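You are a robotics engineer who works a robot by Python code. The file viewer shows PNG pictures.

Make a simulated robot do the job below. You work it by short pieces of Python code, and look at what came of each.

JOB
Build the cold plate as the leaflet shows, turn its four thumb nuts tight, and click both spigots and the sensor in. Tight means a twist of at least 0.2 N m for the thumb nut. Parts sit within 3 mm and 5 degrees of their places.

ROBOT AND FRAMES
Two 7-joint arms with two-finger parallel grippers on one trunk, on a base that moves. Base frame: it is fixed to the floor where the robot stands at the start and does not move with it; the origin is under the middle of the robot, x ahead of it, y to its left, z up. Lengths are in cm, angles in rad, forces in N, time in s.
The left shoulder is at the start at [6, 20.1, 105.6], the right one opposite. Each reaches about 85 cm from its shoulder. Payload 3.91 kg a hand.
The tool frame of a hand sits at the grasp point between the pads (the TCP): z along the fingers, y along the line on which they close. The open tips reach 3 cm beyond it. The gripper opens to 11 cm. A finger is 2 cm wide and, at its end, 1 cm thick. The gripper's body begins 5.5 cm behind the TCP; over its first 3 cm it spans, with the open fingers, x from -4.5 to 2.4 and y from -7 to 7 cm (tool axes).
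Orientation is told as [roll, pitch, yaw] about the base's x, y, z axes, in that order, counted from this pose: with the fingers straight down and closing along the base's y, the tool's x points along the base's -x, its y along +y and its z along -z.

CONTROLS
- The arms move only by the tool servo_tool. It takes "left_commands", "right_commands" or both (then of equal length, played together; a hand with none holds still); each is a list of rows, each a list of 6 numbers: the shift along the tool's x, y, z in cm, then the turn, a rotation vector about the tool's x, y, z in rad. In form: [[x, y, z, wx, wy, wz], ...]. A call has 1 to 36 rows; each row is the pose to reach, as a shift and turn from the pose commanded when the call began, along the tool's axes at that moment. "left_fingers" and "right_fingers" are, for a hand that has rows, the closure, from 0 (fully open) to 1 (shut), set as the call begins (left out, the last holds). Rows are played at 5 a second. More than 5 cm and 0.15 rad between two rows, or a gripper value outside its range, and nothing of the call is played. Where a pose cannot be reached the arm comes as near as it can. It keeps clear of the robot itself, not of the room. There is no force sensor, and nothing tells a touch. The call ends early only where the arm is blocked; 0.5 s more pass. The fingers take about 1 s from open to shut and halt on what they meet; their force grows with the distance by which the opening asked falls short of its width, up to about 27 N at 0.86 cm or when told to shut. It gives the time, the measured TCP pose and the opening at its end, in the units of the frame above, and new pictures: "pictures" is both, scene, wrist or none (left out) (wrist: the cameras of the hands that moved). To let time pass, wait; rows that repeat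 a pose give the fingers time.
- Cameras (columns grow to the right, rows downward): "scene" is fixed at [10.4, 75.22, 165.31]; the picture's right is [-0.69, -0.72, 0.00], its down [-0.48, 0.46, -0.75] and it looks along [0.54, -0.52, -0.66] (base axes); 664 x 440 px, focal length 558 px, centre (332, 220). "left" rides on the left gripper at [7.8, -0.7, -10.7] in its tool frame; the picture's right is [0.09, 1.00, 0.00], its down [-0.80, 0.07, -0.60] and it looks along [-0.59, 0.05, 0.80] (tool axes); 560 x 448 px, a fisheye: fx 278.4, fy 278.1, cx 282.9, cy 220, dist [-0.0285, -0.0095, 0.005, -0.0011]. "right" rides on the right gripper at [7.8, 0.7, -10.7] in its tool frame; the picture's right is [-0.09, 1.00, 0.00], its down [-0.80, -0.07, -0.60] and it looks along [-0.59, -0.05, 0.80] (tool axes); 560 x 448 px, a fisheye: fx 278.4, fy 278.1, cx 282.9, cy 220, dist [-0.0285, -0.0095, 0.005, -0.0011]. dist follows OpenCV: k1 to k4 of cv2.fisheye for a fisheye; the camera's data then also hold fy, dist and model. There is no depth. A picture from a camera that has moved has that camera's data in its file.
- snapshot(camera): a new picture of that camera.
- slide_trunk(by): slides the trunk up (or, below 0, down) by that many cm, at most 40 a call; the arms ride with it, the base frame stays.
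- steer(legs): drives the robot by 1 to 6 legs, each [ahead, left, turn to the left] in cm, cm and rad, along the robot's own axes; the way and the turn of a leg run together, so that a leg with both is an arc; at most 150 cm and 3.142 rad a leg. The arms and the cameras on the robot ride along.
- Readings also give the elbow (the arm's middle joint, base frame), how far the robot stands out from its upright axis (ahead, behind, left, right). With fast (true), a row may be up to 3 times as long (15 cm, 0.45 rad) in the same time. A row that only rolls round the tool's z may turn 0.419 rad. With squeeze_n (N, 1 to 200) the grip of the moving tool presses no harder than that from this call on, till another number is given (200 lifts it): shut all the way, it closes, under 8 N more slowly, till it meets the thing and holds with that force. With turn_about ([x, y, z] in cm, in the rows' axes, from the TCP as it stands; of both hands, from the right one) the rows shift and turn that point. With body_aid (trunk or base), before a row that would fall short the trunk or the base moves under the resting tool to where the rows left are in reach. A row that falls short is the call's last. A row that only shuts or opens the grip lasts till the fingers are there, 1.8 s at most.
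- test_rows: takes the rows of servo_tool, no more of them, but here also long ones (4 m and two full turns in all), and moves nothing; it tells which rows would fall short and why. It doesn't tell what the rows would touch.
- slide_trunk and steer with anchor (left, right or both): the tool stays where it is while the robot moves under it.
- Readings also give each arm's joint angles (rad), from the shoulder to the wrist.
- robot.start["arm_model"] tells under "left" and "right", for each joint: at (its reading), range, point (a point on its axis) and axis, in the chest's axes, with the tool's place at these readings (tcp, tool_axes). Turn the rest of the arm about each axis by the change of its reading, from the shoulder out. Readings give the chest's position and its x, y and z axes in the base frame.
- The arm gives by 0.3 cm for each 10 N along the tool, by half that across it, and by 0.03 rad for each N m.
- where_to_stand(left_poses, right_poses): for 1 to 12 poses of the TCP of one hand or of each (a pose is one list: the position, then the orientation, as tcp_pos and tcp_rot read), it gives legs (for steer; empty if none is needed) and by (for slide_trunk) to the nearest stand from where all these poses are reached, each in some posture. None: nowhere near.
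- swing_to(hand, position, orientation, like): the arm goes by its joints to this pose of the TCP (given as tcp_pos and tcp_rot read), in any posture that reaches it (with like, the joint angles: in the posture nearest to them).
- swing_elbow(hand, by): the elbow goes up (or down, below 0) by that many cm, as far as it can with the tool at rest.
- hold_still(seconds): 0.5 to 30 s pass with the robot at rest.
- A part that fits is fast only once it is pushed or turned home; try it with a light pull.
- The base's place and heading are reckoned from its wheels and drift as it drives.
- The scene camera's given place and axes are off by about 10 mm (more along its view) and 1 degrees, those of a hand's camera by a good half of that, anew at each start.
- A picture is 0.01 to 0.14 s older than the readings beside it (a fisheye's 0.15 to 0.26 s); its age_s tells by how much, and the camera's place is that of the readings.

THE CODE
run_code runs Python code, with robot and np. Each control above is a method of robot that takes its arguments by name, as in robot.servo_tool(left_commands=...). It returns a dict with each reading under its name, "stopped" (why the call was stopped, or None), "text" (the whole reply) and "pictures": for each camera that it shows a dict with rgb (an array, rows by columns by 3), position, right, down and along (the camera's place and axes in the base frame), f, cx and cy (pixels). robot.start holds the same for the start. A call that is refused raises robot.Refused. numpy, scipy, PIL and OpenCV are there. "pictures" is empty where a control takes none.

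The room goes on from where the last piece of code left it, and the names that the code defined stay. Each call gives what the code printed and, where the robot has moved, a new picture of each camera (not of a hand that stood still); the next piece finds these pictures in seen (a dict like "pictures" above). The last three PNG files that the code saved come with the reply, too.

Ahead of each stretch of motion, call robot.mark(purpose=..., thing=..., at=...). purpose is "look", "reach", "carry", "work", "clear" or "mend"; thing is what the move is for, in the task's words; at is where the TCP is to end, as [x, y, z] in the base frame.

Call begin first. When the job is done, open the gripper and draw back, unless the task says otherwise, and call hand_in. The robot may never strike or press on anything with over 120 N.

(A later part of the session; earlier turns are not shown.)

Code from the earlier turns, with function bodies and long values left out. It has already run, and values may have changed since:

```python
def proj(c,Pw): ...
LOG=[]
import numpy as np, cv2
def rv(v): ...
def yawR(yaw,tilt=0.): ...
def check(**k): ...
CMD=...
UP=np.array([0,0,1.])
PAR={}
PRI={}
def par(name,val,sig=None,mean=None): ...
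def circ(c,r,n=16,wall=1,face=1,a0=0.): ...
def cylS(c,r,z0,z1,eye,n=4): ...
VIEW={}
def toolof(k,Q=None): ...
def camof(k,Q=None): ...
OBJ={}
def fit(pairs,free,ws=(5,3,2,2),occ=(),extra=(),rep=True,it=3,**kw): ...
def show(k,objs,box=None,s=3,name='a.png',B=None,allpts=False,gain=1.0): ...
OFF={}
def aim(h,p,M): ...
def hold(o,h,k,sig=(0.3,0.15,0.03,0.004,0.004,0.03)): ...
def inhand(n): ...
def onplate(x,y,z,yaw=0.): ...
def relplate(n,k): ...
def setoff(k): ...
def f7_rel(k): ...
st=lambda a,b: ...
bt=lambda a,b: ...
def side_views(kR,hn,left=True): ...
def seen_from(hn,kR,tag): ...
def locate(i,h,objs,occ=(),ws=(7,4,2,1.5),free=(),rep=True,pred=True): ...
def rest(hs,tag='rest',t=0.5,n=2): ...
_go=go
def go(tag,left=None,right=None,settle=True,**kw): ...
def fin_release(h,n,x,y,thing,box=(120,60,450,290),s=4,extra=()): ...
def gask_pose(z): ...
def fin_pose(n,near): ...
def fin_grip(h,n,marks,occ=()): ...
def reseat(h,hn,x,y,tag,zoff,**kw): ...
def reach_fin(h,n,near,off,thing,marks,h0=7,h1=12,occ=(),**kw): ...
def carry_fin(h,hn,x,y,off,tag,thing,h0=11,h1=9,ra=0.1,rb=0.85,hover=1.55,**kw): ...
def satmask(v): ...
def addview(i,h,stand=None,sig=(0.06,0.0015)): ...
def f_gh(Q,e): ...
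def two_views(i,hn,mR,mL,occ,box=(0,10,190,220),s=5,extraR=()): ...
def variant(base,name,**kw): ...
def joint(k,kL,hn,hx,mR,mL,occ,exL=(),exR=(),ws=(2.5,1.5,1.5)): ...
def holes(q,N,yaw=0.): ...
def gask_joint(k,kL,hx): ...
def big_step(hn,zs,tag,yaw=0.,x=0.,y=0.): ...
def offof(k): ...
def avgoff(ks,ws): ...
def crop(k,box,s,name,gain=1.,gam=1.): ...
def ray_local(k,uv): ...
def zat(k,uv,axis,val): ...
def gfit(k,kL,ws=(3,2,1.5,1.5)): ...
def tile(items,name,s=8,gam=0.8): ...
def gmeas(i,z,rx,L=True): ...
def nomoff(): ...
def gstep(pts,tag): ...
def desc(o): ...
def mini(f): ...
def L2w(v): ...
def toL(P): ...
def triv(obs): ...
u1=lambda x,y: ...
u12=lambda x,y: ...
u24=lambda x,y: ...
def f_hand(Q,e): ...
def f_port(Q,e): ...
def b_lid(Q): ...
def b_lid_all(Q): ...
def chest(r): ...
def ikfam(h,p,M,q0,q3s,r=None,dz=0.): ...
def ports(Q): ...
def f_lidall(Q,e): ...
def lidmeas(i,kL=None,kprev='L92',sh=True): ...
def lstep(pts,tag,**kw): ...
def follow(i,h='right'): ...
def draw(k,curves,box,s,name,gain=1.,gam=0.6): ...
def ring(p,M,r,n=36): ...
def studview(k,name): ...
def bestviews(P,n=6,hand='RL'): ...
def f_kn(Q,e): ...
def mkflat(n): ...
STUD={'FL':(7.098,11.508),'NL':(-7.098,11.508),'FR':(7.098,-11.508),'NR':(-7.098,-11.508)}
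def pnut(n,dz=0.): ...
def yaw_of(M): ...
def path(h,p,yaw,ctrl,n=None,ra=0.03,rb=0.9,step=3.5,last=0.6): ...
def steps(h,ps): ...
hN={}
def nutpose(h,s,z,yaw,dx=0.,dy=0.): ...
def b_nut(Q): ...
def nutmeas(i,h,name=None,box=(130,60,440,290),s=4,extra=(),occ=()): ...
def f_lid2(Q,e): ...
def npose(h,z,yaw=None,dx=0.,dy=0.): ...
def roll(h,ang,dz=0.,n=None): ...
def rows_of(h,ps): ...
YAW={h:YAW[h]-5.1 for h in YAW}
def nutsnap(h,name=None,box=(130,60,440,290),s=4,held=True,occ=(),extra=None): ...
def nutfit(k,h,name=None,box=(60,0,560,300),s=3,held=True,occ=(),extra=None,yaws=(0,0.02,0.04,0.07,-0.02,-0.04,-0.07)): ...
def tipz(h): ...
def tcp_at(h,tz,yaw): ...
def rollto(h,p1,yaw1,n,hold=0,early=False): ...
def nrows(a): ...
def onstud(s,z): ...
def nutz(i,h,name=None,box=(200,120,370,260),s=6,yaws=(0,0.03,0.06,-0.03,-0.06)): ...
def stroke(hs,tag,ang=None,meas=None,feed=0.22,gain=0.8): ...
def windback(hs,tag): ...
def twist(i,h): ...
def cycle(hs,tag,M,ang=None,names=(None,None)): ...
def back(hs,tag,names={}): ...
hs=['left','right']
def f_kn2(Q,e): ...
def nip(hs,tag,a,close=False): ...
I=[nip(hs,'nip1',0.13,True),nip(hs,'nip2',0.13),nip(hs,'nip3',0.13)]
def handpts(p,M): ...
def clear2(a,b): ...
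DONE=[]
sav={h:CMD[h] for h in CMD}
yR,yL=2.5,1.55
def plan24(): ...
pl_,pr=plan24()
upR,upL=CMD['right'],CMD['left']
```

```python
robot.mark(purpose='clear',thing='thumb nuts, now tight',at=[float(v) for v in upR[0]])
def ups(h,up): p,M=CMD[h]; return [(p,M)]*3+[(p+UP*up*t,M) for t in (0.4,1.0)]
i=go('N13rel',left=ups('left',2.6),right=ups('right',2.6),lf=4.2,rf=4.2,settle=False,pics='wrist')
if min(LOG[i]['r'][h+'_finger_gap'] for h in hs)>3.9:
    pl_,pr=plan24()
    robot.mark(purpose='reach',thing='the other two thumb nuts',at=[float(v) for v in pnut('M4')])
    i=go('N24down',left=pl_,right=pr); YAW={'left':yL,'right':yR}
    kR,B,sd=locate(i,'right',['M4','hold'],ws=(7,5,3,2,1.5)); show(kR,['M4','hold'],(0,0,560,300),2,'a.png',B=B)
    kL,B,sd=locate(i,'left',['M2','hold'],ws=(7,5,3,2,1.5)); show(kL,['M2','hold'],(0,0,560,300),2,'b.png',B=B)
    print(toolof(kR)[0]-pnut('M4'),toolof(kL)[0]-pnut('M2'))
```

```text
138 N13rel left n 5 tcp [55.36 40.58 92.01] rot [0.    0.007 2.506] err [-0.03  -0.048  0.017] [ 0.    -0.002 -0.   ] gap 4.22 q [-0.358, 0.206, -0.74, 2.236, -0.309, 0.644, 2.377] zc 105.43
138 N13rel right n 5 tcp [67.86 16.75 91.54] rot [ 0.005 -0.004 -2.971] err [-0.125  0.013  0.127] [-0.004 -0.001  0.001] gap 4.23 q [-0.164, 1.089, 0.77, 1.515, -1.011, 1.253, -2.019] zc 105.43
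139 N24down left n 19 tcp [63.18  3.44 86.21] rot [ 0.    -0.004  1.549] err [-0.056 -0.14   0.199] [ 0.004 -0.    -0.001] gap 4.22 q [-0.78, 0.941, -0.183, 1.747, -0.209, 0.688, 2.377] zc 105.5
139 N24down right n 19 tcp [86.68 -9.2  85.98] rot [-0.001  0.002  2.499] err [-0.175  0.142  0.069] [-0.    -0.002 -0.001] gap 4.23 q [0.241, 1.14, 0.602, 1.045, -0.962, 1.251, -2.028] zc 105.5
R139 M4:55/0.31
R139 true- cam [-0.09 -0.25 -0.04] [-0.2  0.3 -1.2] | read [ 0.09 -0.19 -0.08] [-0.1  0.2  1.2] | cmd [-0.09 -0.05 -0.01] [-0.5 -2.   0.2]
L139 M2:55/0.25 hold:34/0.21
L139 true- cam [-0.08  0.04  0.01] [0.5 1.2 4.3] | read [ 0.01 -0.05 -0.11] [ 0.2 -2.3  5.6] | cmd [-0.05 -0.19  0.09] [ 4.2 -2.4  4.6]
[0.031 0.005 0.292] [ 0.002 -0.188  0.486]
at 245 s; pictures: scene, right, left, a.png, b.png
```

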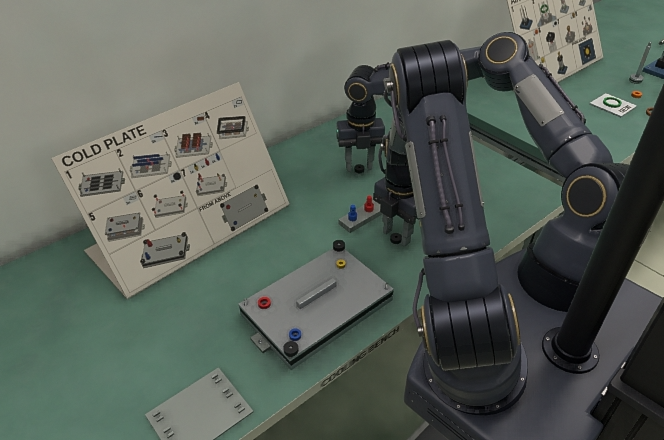

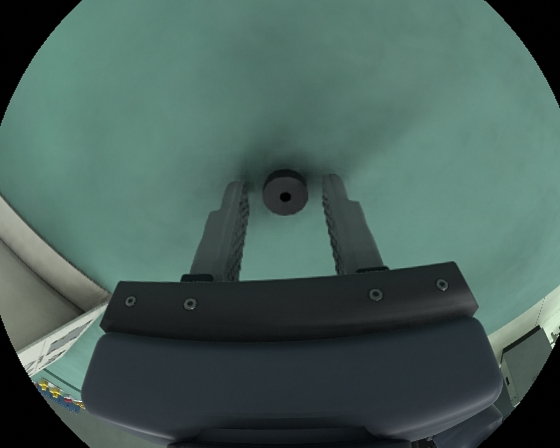

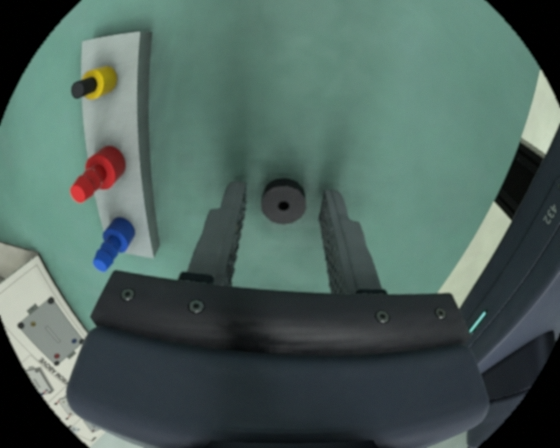

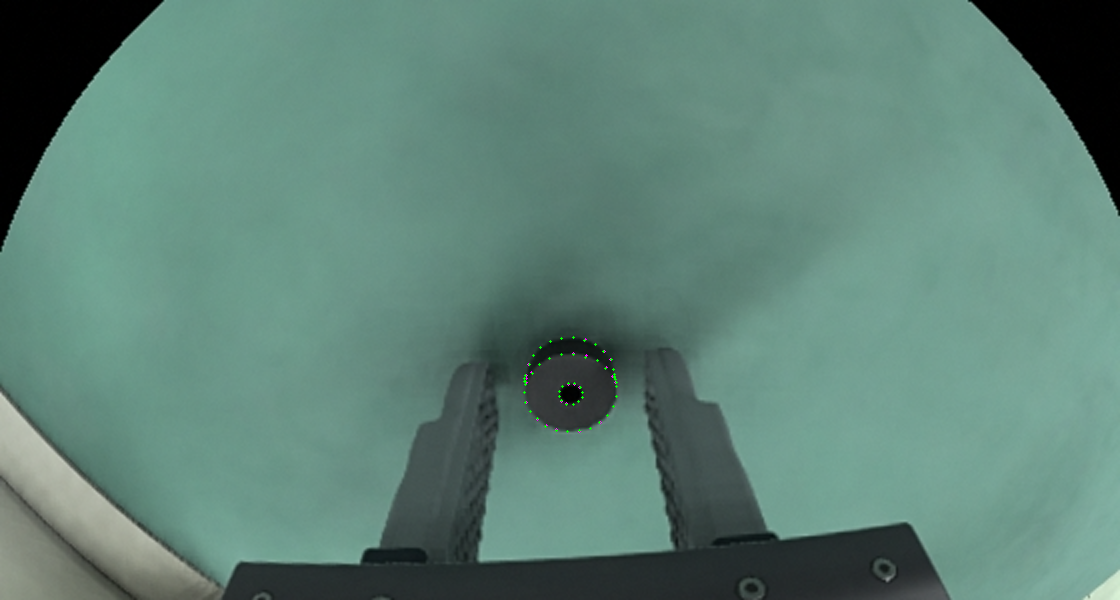

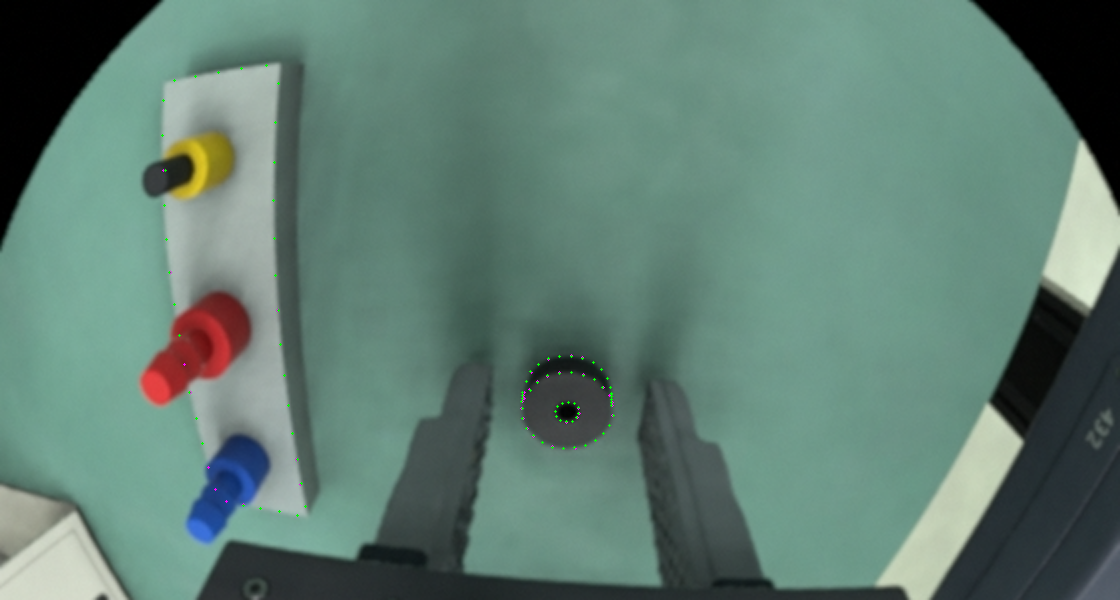

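```python
aR=aim('right',pnut('M4'),yawR(yR)); aL=aim('left',pnut('M2',0.08),yawR(yL))
i=go('N24grip',left=[aL]*4,right=[aR]*4,lf=0,rf=0)
kR,B,sd=locate(i,'right',['M4'],ws=(5,3,2,1.5)); show(kR,['M4'],(230,140,340,240),8,'a.png',B=B)
kL,B,sd=locate(i,'left',['M2','hold'],free=['M2'],ws=(5,3,2,1.5)); show(kL,['M2'],(230,150,340,250),8,'b.png',B=B)
for h,n,k in (('right','M4',kR),('left','M2',kL)):
    hN[h]=hold(n,h,k,sig=(0.1,0.05,0.05,0.01,0.02,0.001)); fit([(k,hN[h])],[hN[h]],ws=(2,1.5)); print(h,PAR[hN[h]],inhand(hN[h])[0])
SS={'left':'FL','right':'NR'}; YS={'left':2.9,'right':4.0}
OFF['right']=(np.array([-0.1,0.03,0.05]),np.eye(3)); OFF['left']=(np.array([-0.1,0.1,0.05]),np.eye(3))
pR=nutpose('right','NR',4.0,YS['right'])[0]; pL=nutpose('left','FL',4.0,YS['left'])[0]
pr=path('right',pR,YS['right'],lambda a,b:[a+UP*8,a+UP*12+[-4,0,0],np.array([62,-4,97.]),b+UP*5+[1,-5,0],b+UP*3],n=22,ra=0.08,rb=0.92)
pl_=path('left',pL,YS['left'],lambda a,b:[a+UP*8,a+UP*11+[0,3,0],b+UP*5+[-1,-3,0],b+UP*2.5],n=17,ra=0.1,rb=0.92)
pl_=pl_+[pl_[-1]]*(len(pr)-len(pl_))
print(len(pr),steps('right',pr),steps('left',pl_),clear2(pl_,pr))
for a,b in zip(pr,pl_): print(a[0].round(1),round(yaw_of(a[1]),2),b[0].round(1),round(yaw_of(b[1]),2))
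t=check(left=pl_,right=pr); print(t)
```

```text
140 N24grip left n 5 tcp [63.16  3.69 85.78] rot [0.005 0.003 1.542] err [-0.074 -0.078  0.175] [-0.001  0.004 -0.003] gap 2.35 q [-0.764, 0.948, -0.178, 1.751, -0.208, 0.677, 2.358] zc 105.5
140 N24grip right n 5 tcp [86.69 -9.26 85.8 ] rot [-0.001 -0.002  2.503] err [-0.135  0.087  0.181] [0.002 0.    0.003] gap 2.37 q [0.243, 1.145, 0.602, 1.045, -0.96, 1.248, -2.03] zc 105.5
R140 M4:28/0.19
R140 true- cam [ 0.03 -0.09 -0.11] [-0.7  0.   0.3] | read [-0.   -0.12 -0.16] [ 0.2 -0.  -0.3] | cmd [-0.14 -0.03  0.03] [2.  0.2 2.9]
L140 M2:33/0.20 hold:35/0.12
L140 true- cam [-0.02  0.07 -0.04] [-0.7  1.1  0.5] | read [ 0.05  0.03 -0.14] [1.2 2.5 1.3] | cmd [-0.03 -0.05  0.04] [-0.   6.6 -2.2]
R140 M4h:28/0.19
right [ 0.059 -0.014  3.587  0.002 -0.001 -0.   ] [ 0.059 -0.014  3.587]
L140 M2h:33/0.21
left [ 0.114 -0.007  3.603 -0.     0.007  0.   ] [ 0.114 -0.007  3.603]
23 (np.float64(2.6017837909165067), np.float64(0.10644487817098171)) (np.float64(2.8228231431596797), np.float64(0.12009712793941787)) 6.667414507866141
[86.7 -9.3 87.4] 2.5 [63.2  3.9 87.6] 1.55
[86.3 -9.3 89.3] 2.5 [63.3  4.6 89.8] 1.55
[85.2 -9.1 91.1] 2.53 [63.5  6.2 91.7] 1.61
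[83.6 -8.6 92.6] 2.59 [63.9  8.6 92.9] 1.69
[81.6 -8.  93.7] 2.66 [64.3 11.2 93.8] 1.8
[79.4 -7.1 94.5] 2.74 [64.7 13.8 94.3] 1.91
[77.1 -6.  95.1] 2.83 [65.1 16.4 94.6] 2.03
[74.8 -4.8 95.5] 2.93 [65.6 18.8 94.8] 2.15
[72.7 -3.6 95.8] 3.04 [66.  21.2 94.9] 2.27
[70.6 -2.2 95.9] -3.14 [66.4 23.7 94.9] 2.39
[68.6 -0.8 96. ] -3.03 [66.9 26.2 94.8] 2.5
[66.7  0.7 96. ] -2.93 [67.3 28.8 94.6] 2.62
[64.8  2.3 95.9] -2.82 [67.9 31.5 94.4] 2.73
[63.   4.  95.8] -2.72 [68.4 34.1 94. ] 2.82
[61.1  5.9 95.6] -2.61 [68.8 36.5 93.4] 2.88
[59.5  7.8 95.3] -2.52 [69.3 38.5 92.5] 2.9
[57.9  9.7 95. ] -2.44 [69.4 39.2 91.4] 2.9
[56.6 11.7 94.6] -2.37 [69.5 39.5 90.9] 2.9
[55.5 13.6 94.1] -2.32 [69.5 39.5 90.9] 2.9
[54.6 15.3 93.4] -2.28 [69.5 39.5 90.9] 2.9
[54.  16.9 92.4] -2.28 [69.5 39.5 90.9] 2.9
[53.8 17.4 91.4] -2.28 [69.5 39.5 90.9] 2.9
[53.7 17.6 90.8] -2.28 [69.5 39.5 90.9] 2.9
every row is in reach
at 246 s; pictures: scene, right, left, a.png, b.png
```

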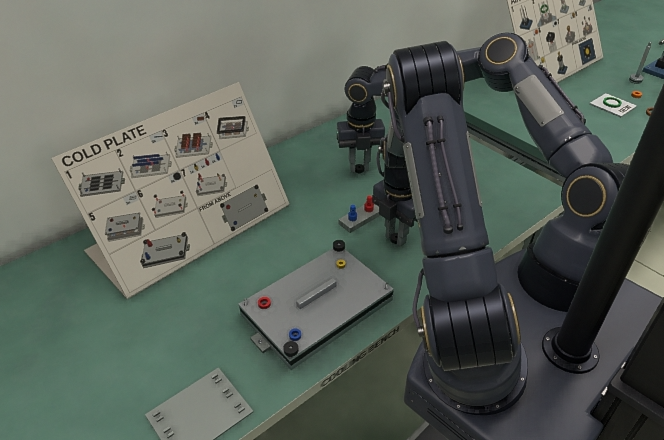

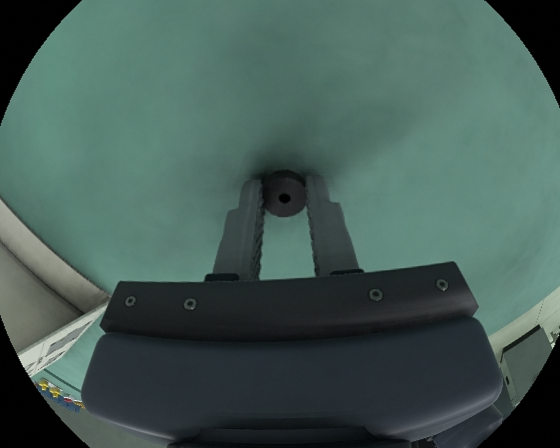

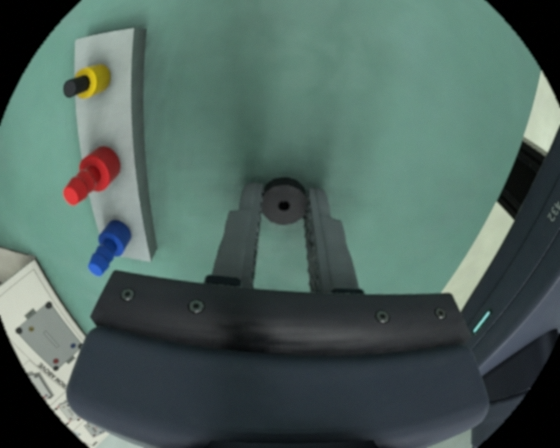

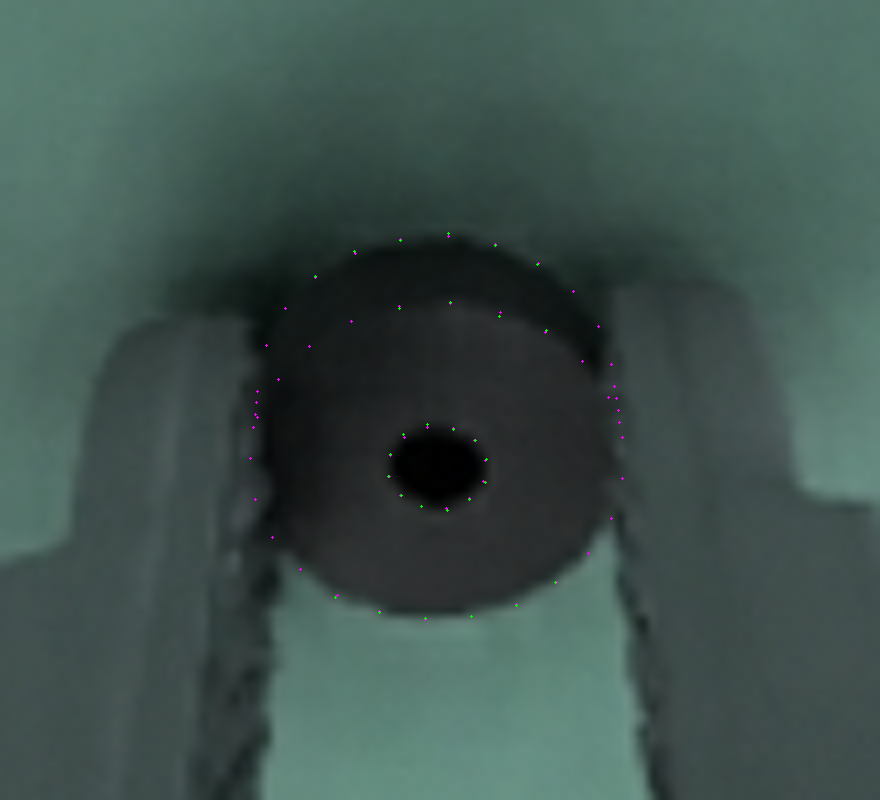

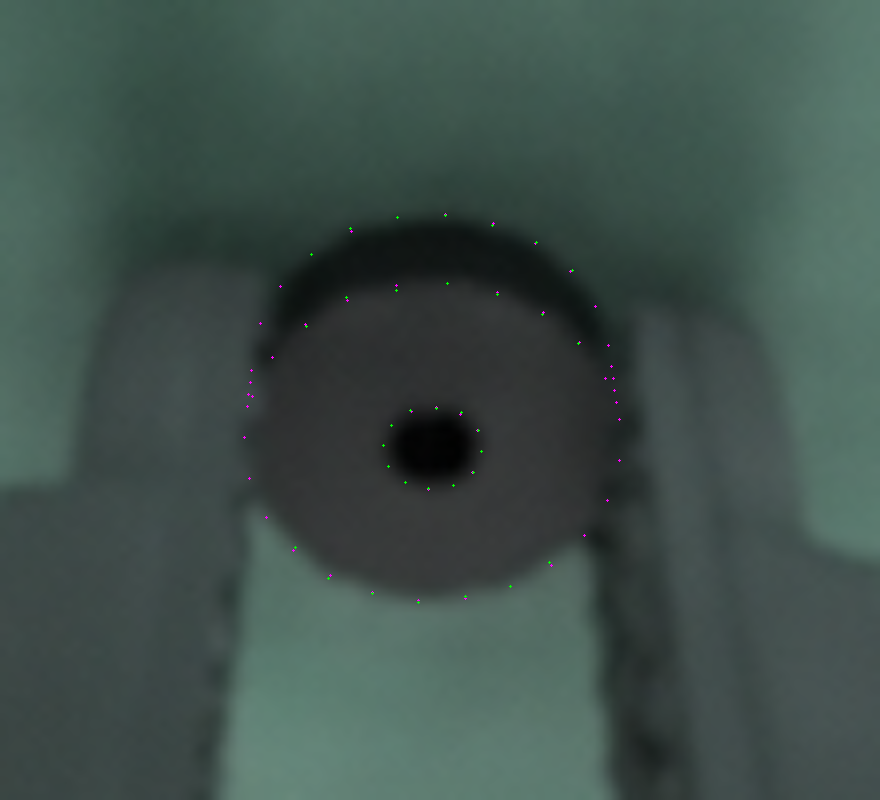

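```python
for o in hN.values(): OBJ[o]['thr']=0.8
robot.mark(purpose='carry',thing='thumb nuts to the near-right and far-left studs',at=[float(v) for v in pR])
i=go('N24carry',left=pl_,right=pr); YAW=dict(YS)
EX={'right':['hold'],'left':['rack']}; OD=[a+'o' for a in DONE]
kR=nutmeas(i,'right','a.png',box=(30,0,560,290),s=3,extra=EX['right'],occ=OD); kL=nutmeas(i,'left','b.png',box=(30,0,560,290),s=3,extra=EX['left'],occ=OD)
tile([(kR,(285,178),20),(kL,(286,183),20)],'c.png',gam=0.6)
```

```text
141 N24carry left n 24 tcp [69.59 39.56 90.89] rot [-0.002  0.004  2.896] err [0.083 0.021 0.032] [ 0.001 -0.004 -0.004] gap 2.35 q [-0.265, 0.585, -0.609, 1.775, -0.026, 0.775, 2.66] zc 105.67
141 N24carry right n 24 tcp [53.64 17.74 90.84] rot [ 0.002  0.002 -2.282] err [-0.103  0.115 -0.002] [ 0.    -0.003  0.001] gap 2.37 q [-0.234, 1.045, 0.888, 1.918, -1.087, 1.162, -2.243] zc 105.67
R141 lidp:76/0.26 hold:35/0.28
R141 true- cam [-0.19 -0.01 -0.1 ] [ 1.1 -1.1 -0.1] | read [-0.19  0.1  -0.09] [-2.1  0.4 -0.3] | cmd [-0.29  0.22 -0.1 ] [-1.9 -2.4  0.9]
R141 M4h:28/0.26
right nut-stud [-0.183  0.173  3.871] tilt [-0.003 -0.009] sd [0.009 0.01  0.015] inhand [ 0.072 -0.01   3.57   0.001  0.005 -0.   ]
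L141 lidp:108/0.23 stud:8/0.43 rack:25/0.17
L141 true- cam [-0.13  0.14  0.01] [1.2 0.2 1.4] | read [-0.09  0.1  -0.03] [ 1.5  1.7 -0.4] | cmd [-0.01  0.12 -0.  ] [ 2.4 -2.7 -4.4]
L141 M2h:21/0.19
left nut-stud [0.118 0.05  3.982] tilt [ 0.008 -0.01 ] sd [0.009 0.01  0.013] inhand [ 0.13  -0.022  3.57   0.001 -0.     0.   ]
at 252 s; pictures: scene, right, left, a.png, b.png, c.png
```

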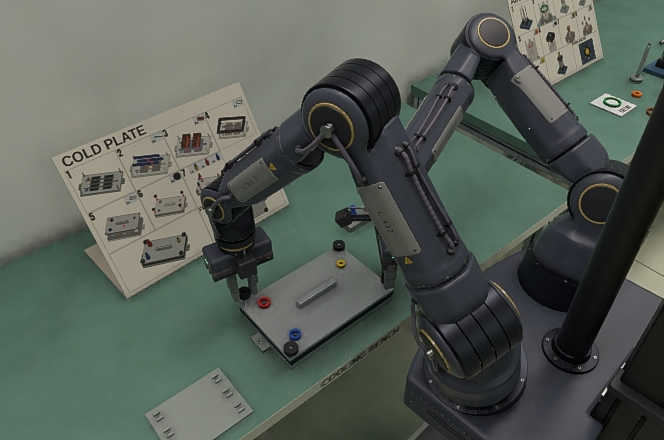

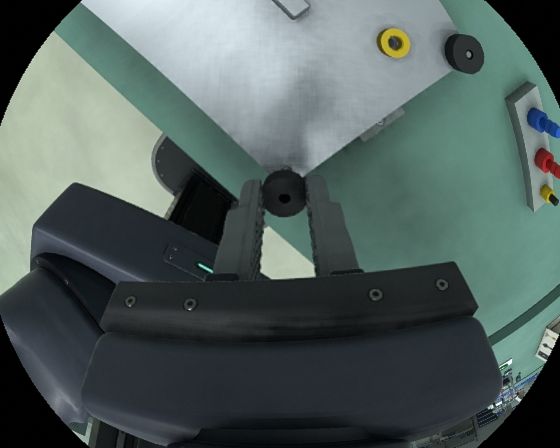

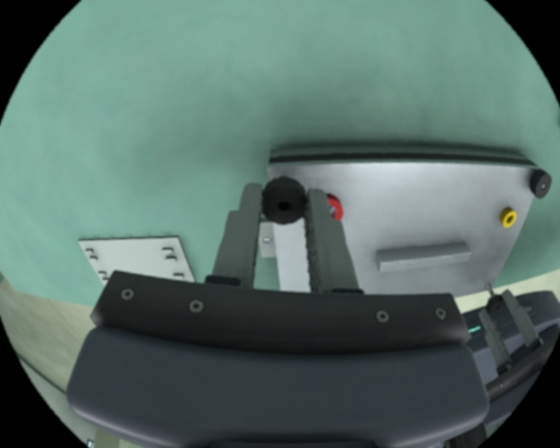

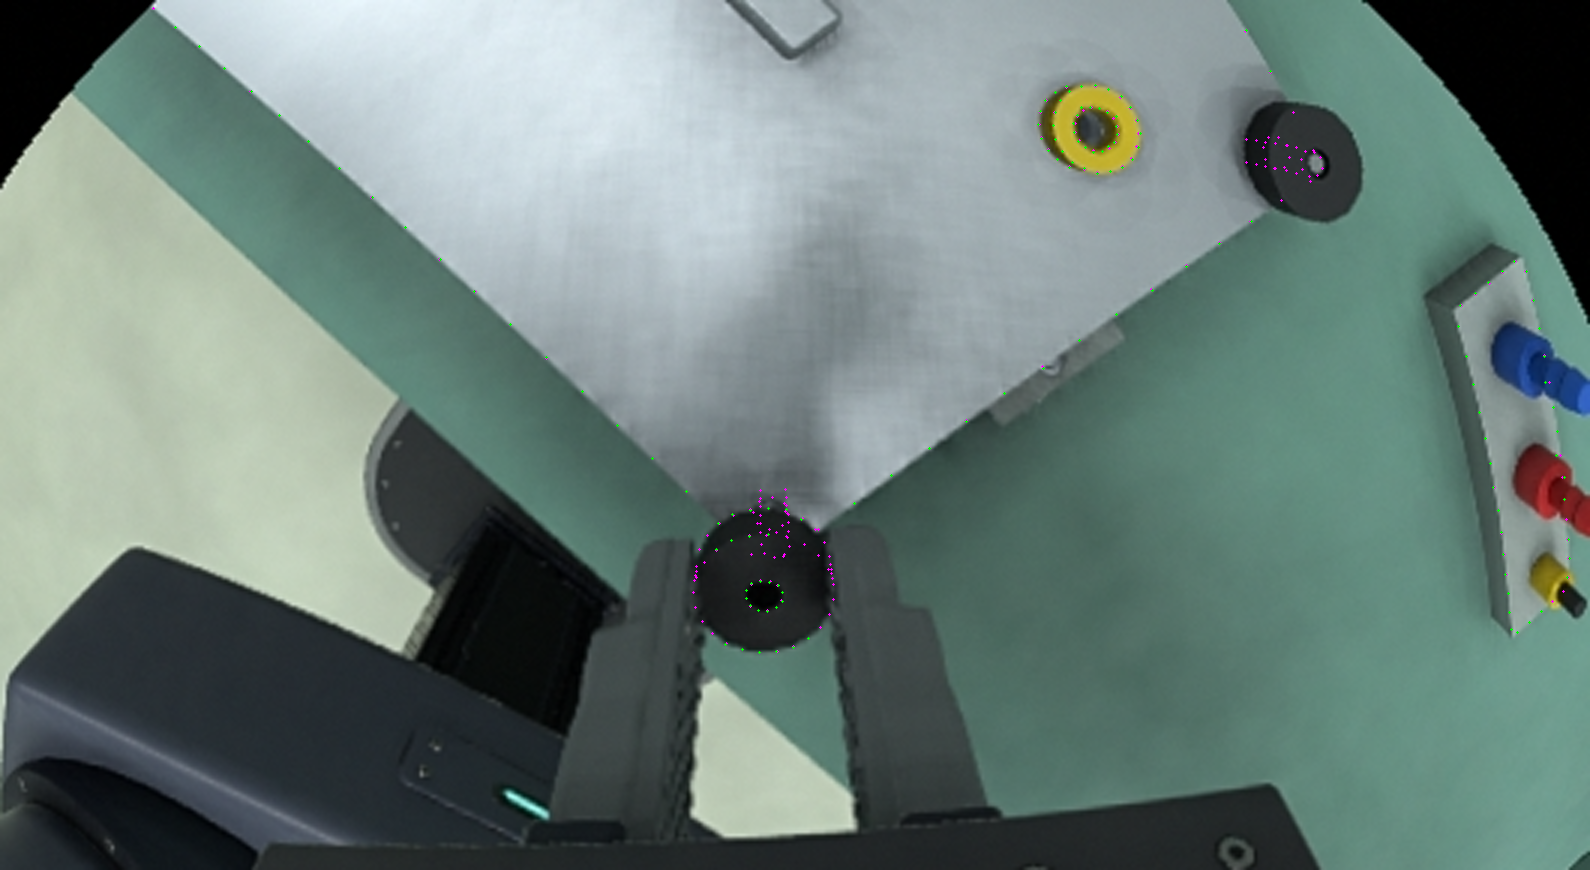

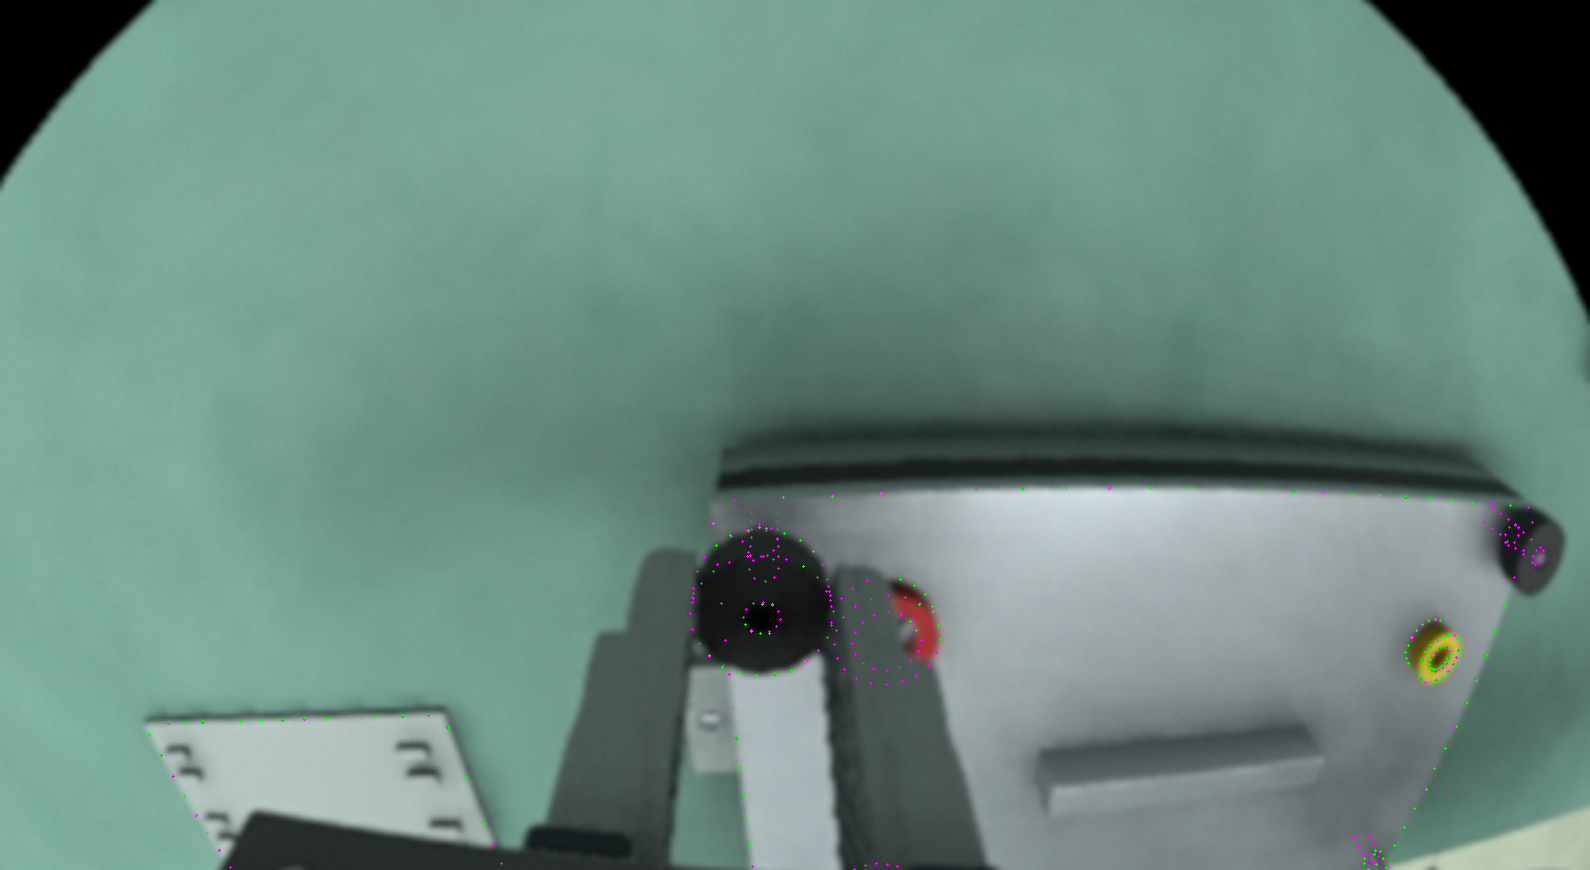

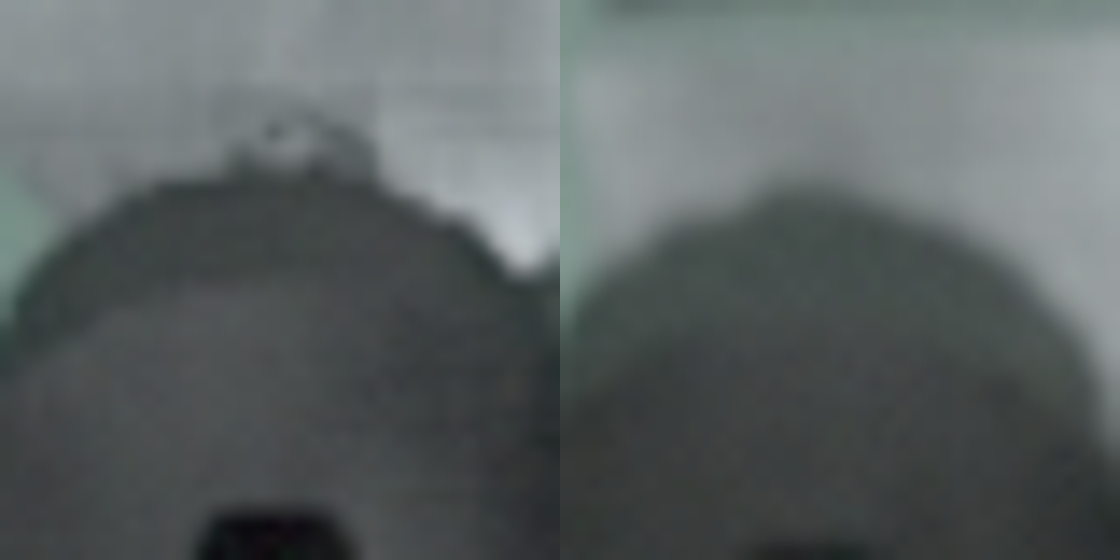

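```python
for h,z,k in (('right',3.65,kR),('left',3.60,kL)):
    n=hN[h]; m=PAR[n].copy(); m[2]=z; m[3:]=0; PAR[n]=m.copy(); PRI[n]=(m,np.array([0.1,0.05,0.015,0.005,0.01,0.001])); fit([(k,n)],[n],ws=(2,1.5)); print(PAR[n],relplate(n,k)[0]-np.r_[STUD[SS[h]],0])
setoff(kR); setoff(kL); k1={'right':kR,'left':kL}
OFF['right']=(OFF['right'][0]*np.array([0.85,0.8,0.3]),OFF['right'][1])
i=go('N24mouth',left=[npose('left',3.75),npose('left',3.55)],right=[npose('right',3.75),npose('right',3.55)],pics='wrist')
kR=nutmeas(i,'right','a.png',extra=EX['right'],occ=OD); kL=nutmeas(i,'left','b.png',extra=EX['left'],occ=OD)
```

```text
R141 M4h:28/0.31
[ 0.023 -0.012  3.643  0.     0.    -0.   ] [-0.214  0.135  3.798]
L141 M2h:21/0.17
[ 0.114 -0.021  3.596  0.    -0.001 -0.   ] [0.103 0.052 3.957]
142 N24mouth left n 3 tcp [69.43 39.53 90.49] rot [-0.004  0.005  2.905] err [0.02  0.026 0.038] [ 0.004 -0.007  0.001] gap 2.35 q [-0.264, 0.59, -0.611, 1.787, -0.023, 0.757, 2.665] zc 105.67
142 N24mouth right n 3 tcp [53.72 17.66 90.66] rot [ 0.002  0.002 -2.281] err [-0.191  0.149  0.133] [-0.001 -0.004  0.003] gap 2.37 q [-0.227, 1.047, 0.883, 1.918, -1.093, 1.159, -2.248] zc 105.67
R142 lidp:76/0.30 hold:37/0.23
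R142 true- cam [-0.04 -0.19  0.04] [-0.3 -0.9 -0.4] | read [ 0.01 -0.04 -0.09] [-1.2  0.2 -1.8] | cmd [-0.18  0.11  0.04] [-1.7 -3.6  1.3]
R142 M4h:28/0.38
right nut-stud [ 0.072 -0.057  3.616] tilt [-0.004 -0.004] sd [0.009 0.01  0.015] inhand [ 0.021 -0.016  3.645  0.     0.    -0.   ]
L142 lidp:105/0.22 stud:9/0.37 rack:26/0.22
L142 true- cam [-0.07  0.14  0.03] [-0.3  0.9 -0. ] | read [-0.16  0.05 -0.11] [-0.8  2.6 -0.7] | cmd [-0.14  0.08 -0.07] [ 2.8 -4.2 -0.1]
L142 M2h:20/0.27
left nut-stud [-0.121 -0.056  3.481] tilt [ 0.005 -0.011] sd [0.008 0.01  0.013] inhand [ 0.111 -0.01   3.598  0.001  0.002  0.   ]
at 253 s; pictures: scene, left, a.png, b.png
```

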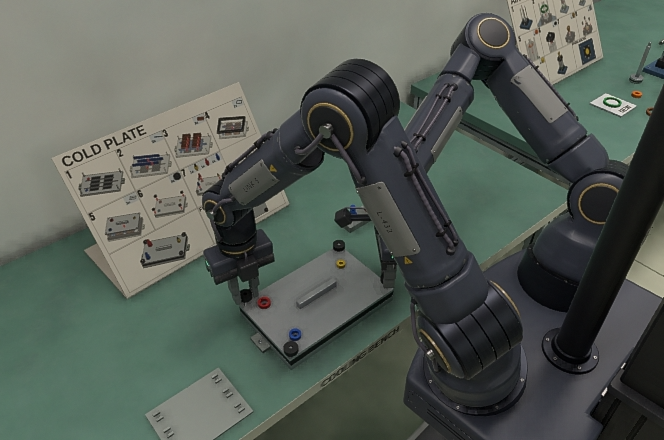

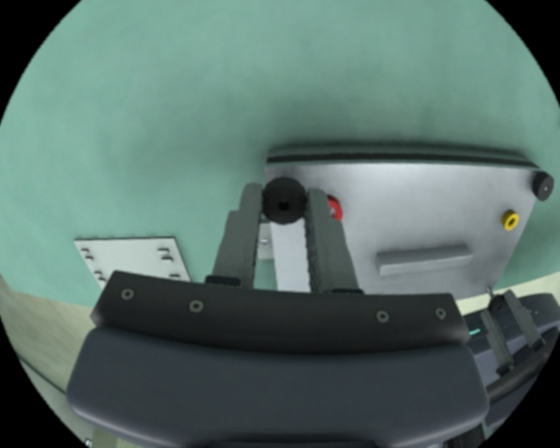

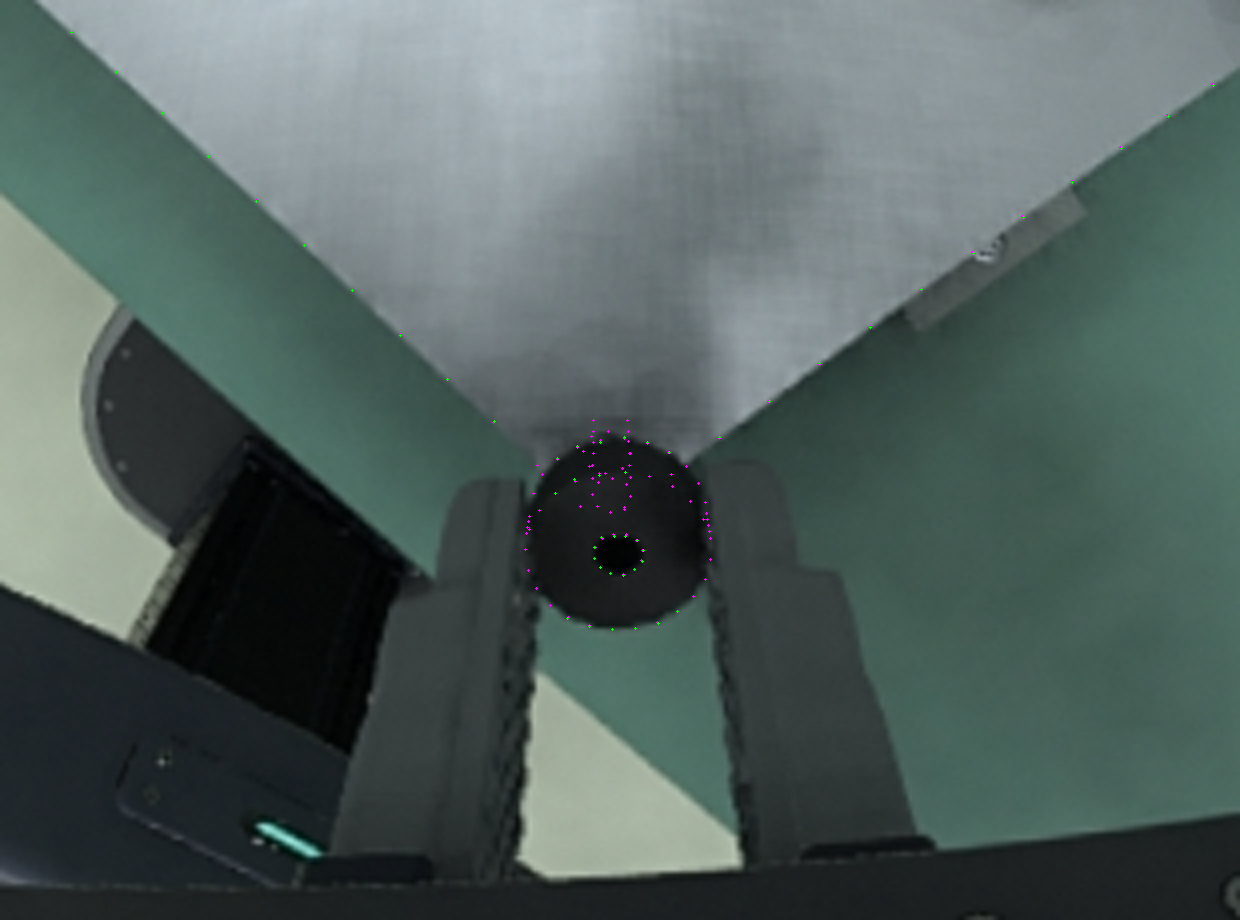

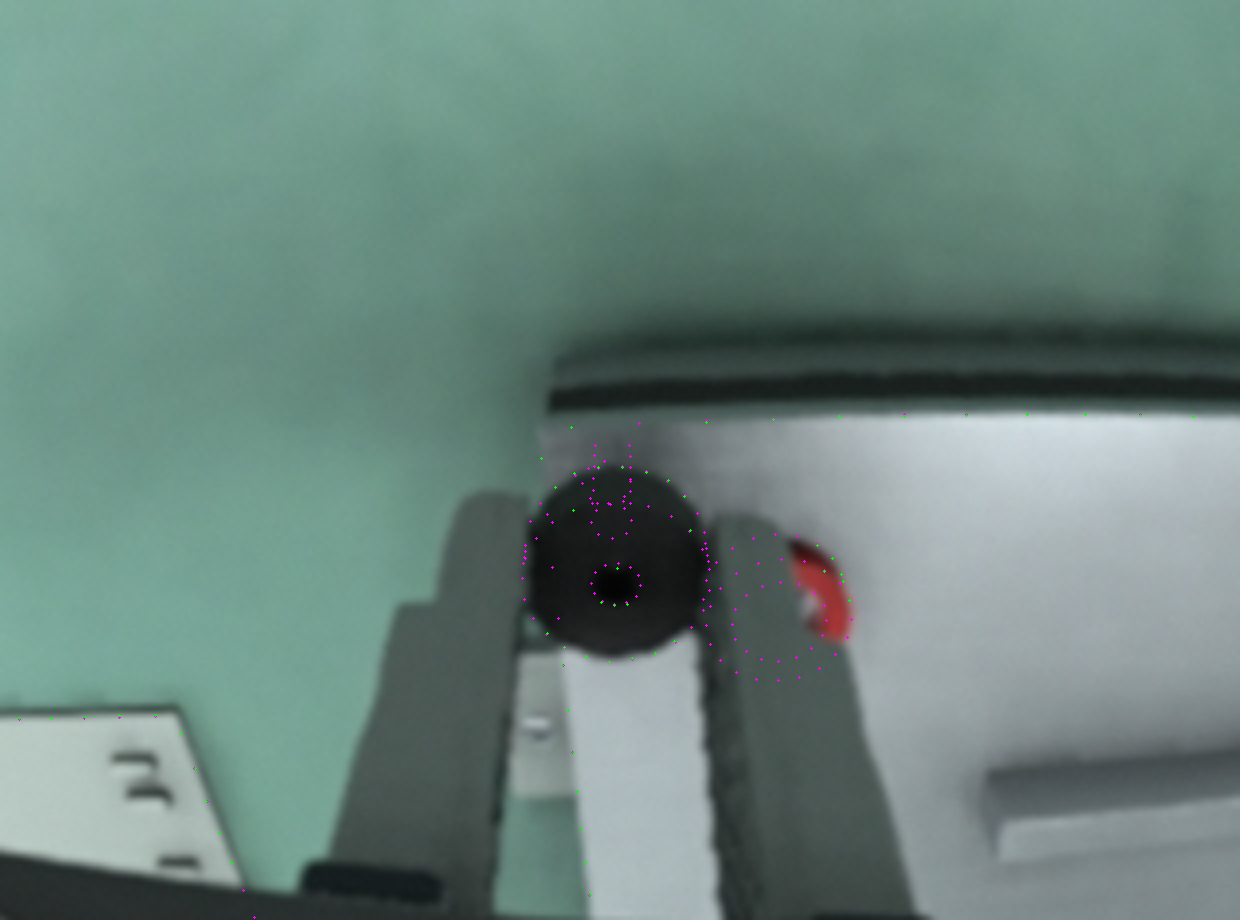

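```python
avgoff(['R141','R142'],[0.25,0.75]); avgoff(['L141','L142'],[0.25,0.75])
i=go('N24on',left=[npose('left',3.35),npose('left',2.9)],right=[npose('right',3.35),npose('right',2.9)],pics='wrist')
kR=nutmeas(i,'right',None,extra=EX['right'],occ=OD); kL=nutmeas(i,'left',None,extra=EX['left'],occ=OD)
zz=[relplate(hN[h],k)[0][2] for h,k in (('right',kR),('left',kL))]
if max(zz)<3.1:
    avgoff(['R142',kR],[0.5,0.5]); avgoff(['L142',kL],[0.5,0.5])
    i=go('N24on2',left=[npose('left',2.55),npose('left',2.3)],right=[npose('right',2.55),npose('right',2.3)],pics='wrist')
    o={h:OFF[h] for h in OFF}
    kR=nutmeas(i,'right',None,extra=EX['right'],occ=OD); kL=nutmeas(i,'left',None,extra=EX['left'],occ=OD)
    OFF.update(o)
tile([(kR,(285,190),35),(kL,(286,197),35)],'c.png',gam=0.6)
```

```text
off [-0.211  0.139  0.005] [-0.002 -0.003  0.001]
off [-0.104  0.089 -0.051] [ 0.003 -0.004 -0.001]
143 N24on left n 3 tcp [69.48 39.62 89.92] rot [ 0.007 -0.002  2.905] err [-0.034  0.074  0.066] [-0.004 -0.     0.004] gap 2.35 q [-0.241, 0.609, -0.599, 1.778, -0.009, 0.752, 2.651] zc 105.64
143 N24on right n 3 tcp [53.74 17.62 89.85] rot [-0.007 -0.002 -2.282] err [-0.14   0.076  0.006] [0.001 0.003 0.002] gap 2.37 q [-0.215, 1.075, 0.885, 1.922, -1.121, 1.15, -2.236] zc 105.64
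R143 lidp:74/0.26 hold:30/0.20
R143 true- cam [-0.05 -0.13  0.04] [1.  0.7 1.3] | read [-0.04  0.01 -0.02] [ 0.6  0.1 -0.8] | cmd [-0.18  0.09 -0.01] [1.9 3.4 1.6]
R143 M4h:28/0.36
right nut-stud [ 0.011 -0.036  2.885] tilt [0.008 0.001] sd [0.008 0.01  0.014] inhand [ 0.022 -0.014  3.644  0.001 -0.001 -0.   ]
L143 lidp:103/0.22 stud:2/1.67 rack:26/0.27
L143 true- cam [-0.1   0.12 -0.02] [ 1.6 -1.   0.7] | read [-0.09  0.01 -0.04] [ 3.   1.3 -0. ] | cmd [-0.13  0.08  0.02] [-0.6  1.1  3.8]
L143 M2h:22/0.32
left nut-stud [-0.038 -0.015  2.973] tilt [0.009 0.003] sd [0.008 0.01  0.013] inhand [ 0.11  -0.015  3.599  0.    -0.002 -0.   ]
off [-0.182  0.101  0.015] [ 0.    -0.     0.001]
off [-0.131  0.081 -0.022] [ 0.001 -0.002  0.002]
144 N24on2 left n 3 tcp [69.55 39.64 89.5 ] rot [ 0.004 -0.001  2.9  ] err [0.01  0.091 0.273] [-0.003  0.     0.002] gap 2.34 q [-0.234, 0.62, -0.595, 1.778, -0.005, 0.74, 2.644] zc 105.86
144 N24on2 right n 3 tcp [53.7  17.66 89.53] rot [ 0.002  0.    -2.284] err [-0.15   0.079  0.295] [-0.001 -0.002  0.001] gap 2.37 q [-0.223, 1.082, 0.874, 1.922, -1.131, 1.147, -2.225] zc 105.86
R144 lidp:74/0.25 hold:26/0.13
R144 true- cam [-0.05 -0.18 -0.01] [-0.9 -1.9 -0. ] | read [-0.08  0.03 -0.09] [-1.2  1.4  0.8] | cmd [-0.23  0.11  0.21] [-2.4 -0.2  1.4]
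R144 M4h:28/0.34
right nut-stud [-0.034  0.002  2.491] tilt [-0.002 -0.003] sd [0.008 0.01  0.014] inhand [ 0.04  -0.006  3.646  0.001  0.003 -0.   ]
L144 lidp:96/0.23 rack:25/0.31
L144 true- cam [-0.14  0.13 -0.04] [-0.  -0.4  7.3] | read [-0.16  0.01 -0.09] [1.7 0.9 4.4] | cmd [-0.15  0.1   0.19] [-0.8  1.3  6.3]
L144 M2h:17/0.42
left nut-stud [-0.053  0.007  2.51 ] tilt [0.012 0.004] sd [0.008 0.01  0.013] inhand [ 0.084 -0.007  3.597 -0.001 -0.006 -0.   ]
at 254 s; pictures: scene, right, left, c.png
```

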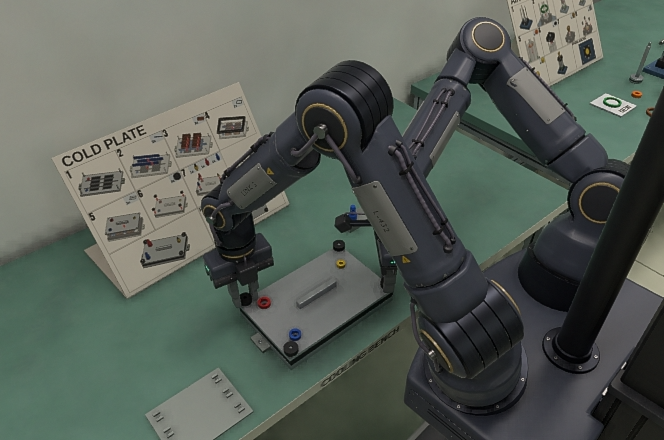

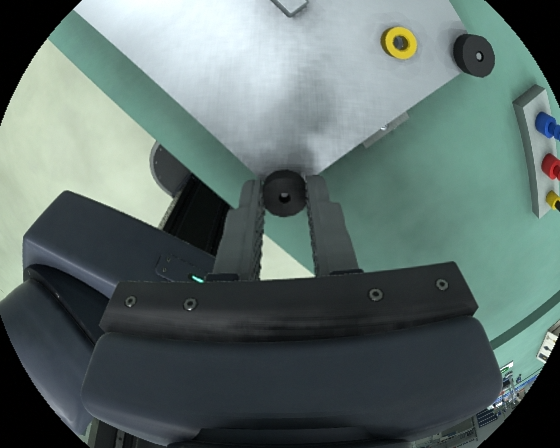

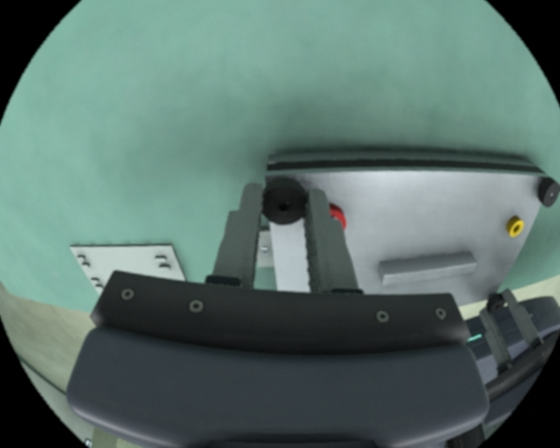

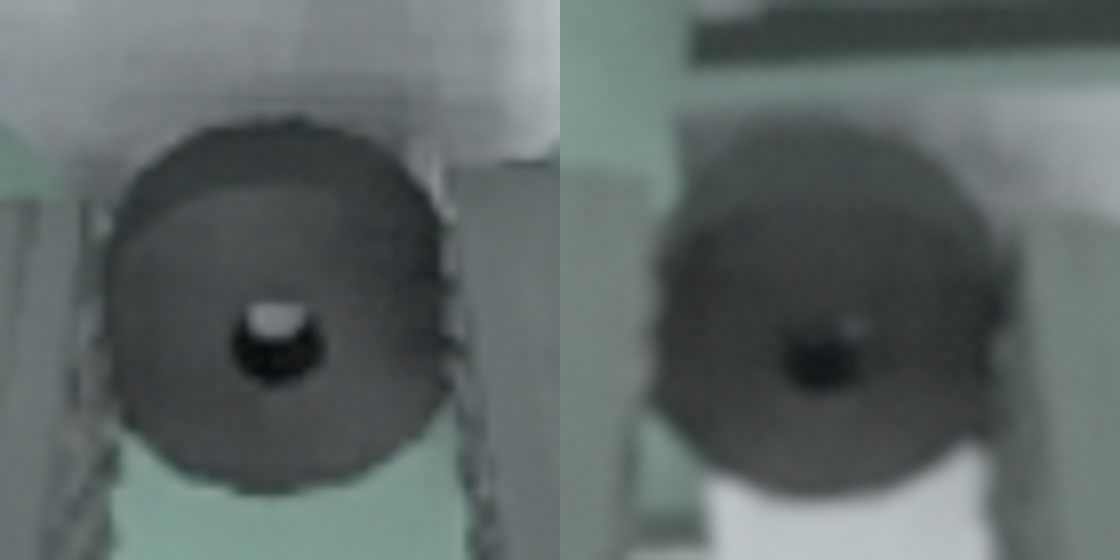

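```python
sl,sr=roll('left',5.8),roll('right',5.8)
t=check(left=sl,right=sr); print(t)
if 'every row' in str(t):
    robot.mark(purpose='work',thing='turn the near-right and far-left thumb nuts',at=[float(v) for v in CMD['right'][0]])
    i=go('N24turn1',left=sl,right=sr,pics='wrist'); YAW={h:YAW[h]-5.8 for h in YAW}
    NZ={'left':2.48,'right':2.48}
    OH={'left':[np.array([-0.08,0.08,0.0])],'right':[np.array([-0.2,0.1,0.1])]}
    M=back(hs,'N24c1',{'right':'a.png','left':'b.png'})
```

```text
every row is in reach
145 N24turn1 left n 17 tcp [69.42 39.65 89.37] rot [ 0.003 -0.004 -2.908] err [-0.12   0.101  0.143] [-0.003  0.002 -0.006] gap 2.33 q [0.688, 0.642, 0.667, 1.775, -0.901, 1.012, -2.473] zc 105.68
145 N24turn1 right n 17 tcp [53.65 17.77 89.42] rot [-0.002 -0.001 -1.81 ] err [-0.2    0.189  0.185] [-0.     0.002 -0.009] gap 2.33 q [-1.15, 0.855, -0.351, 1.925, 0.072, 0.665, 2.634] zc 105.68
146 N24c1b left n 21 tcp [69.48 39.73 89.49] rot [ 0.004 -0.001  2.896] err [-0.12   0.191  0.098] [-0.003  0.    -0.002] gap 3.71 q [-0.236, 0.609, -0.593, 1.778, -0.012, 0.747, 2.644] zc 105.51
146 N24c1b right n 21 tcp [53.92 17.64 89.23] rot [-0.001 -0.006 -2.285] err [0.049 0.032 0.031] [-0.004  0.005 -0.   ] gap 3.72 q [-0.218, 1.084, 0.878, 1.916, -1.127, 1.155, -2.232] zc 105.51
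L146 [('lidp', 96, 0.23), ('rack', 24, 0.21), ('KFL', 38, 0.19)]
   left FL NUT [-0.009  0.02   2.484] tip [-0.125  0.055  3.128] yawlag 0.003 true-cmd [-0.2    0.144  0.028]
R146 [('lidp', 73, 0.21), ('hold', 25, 0.18), ('KNR', 55, 0.29)]
   right NR NUT [-0.03   0.022  2.444] tip [ 0.113 -0.091  2.912] yawlag -0.002 true-cmd [-0.094  0.001  0.005]
at 262 s; pictures: scene, right, left, b.png, a.png
```

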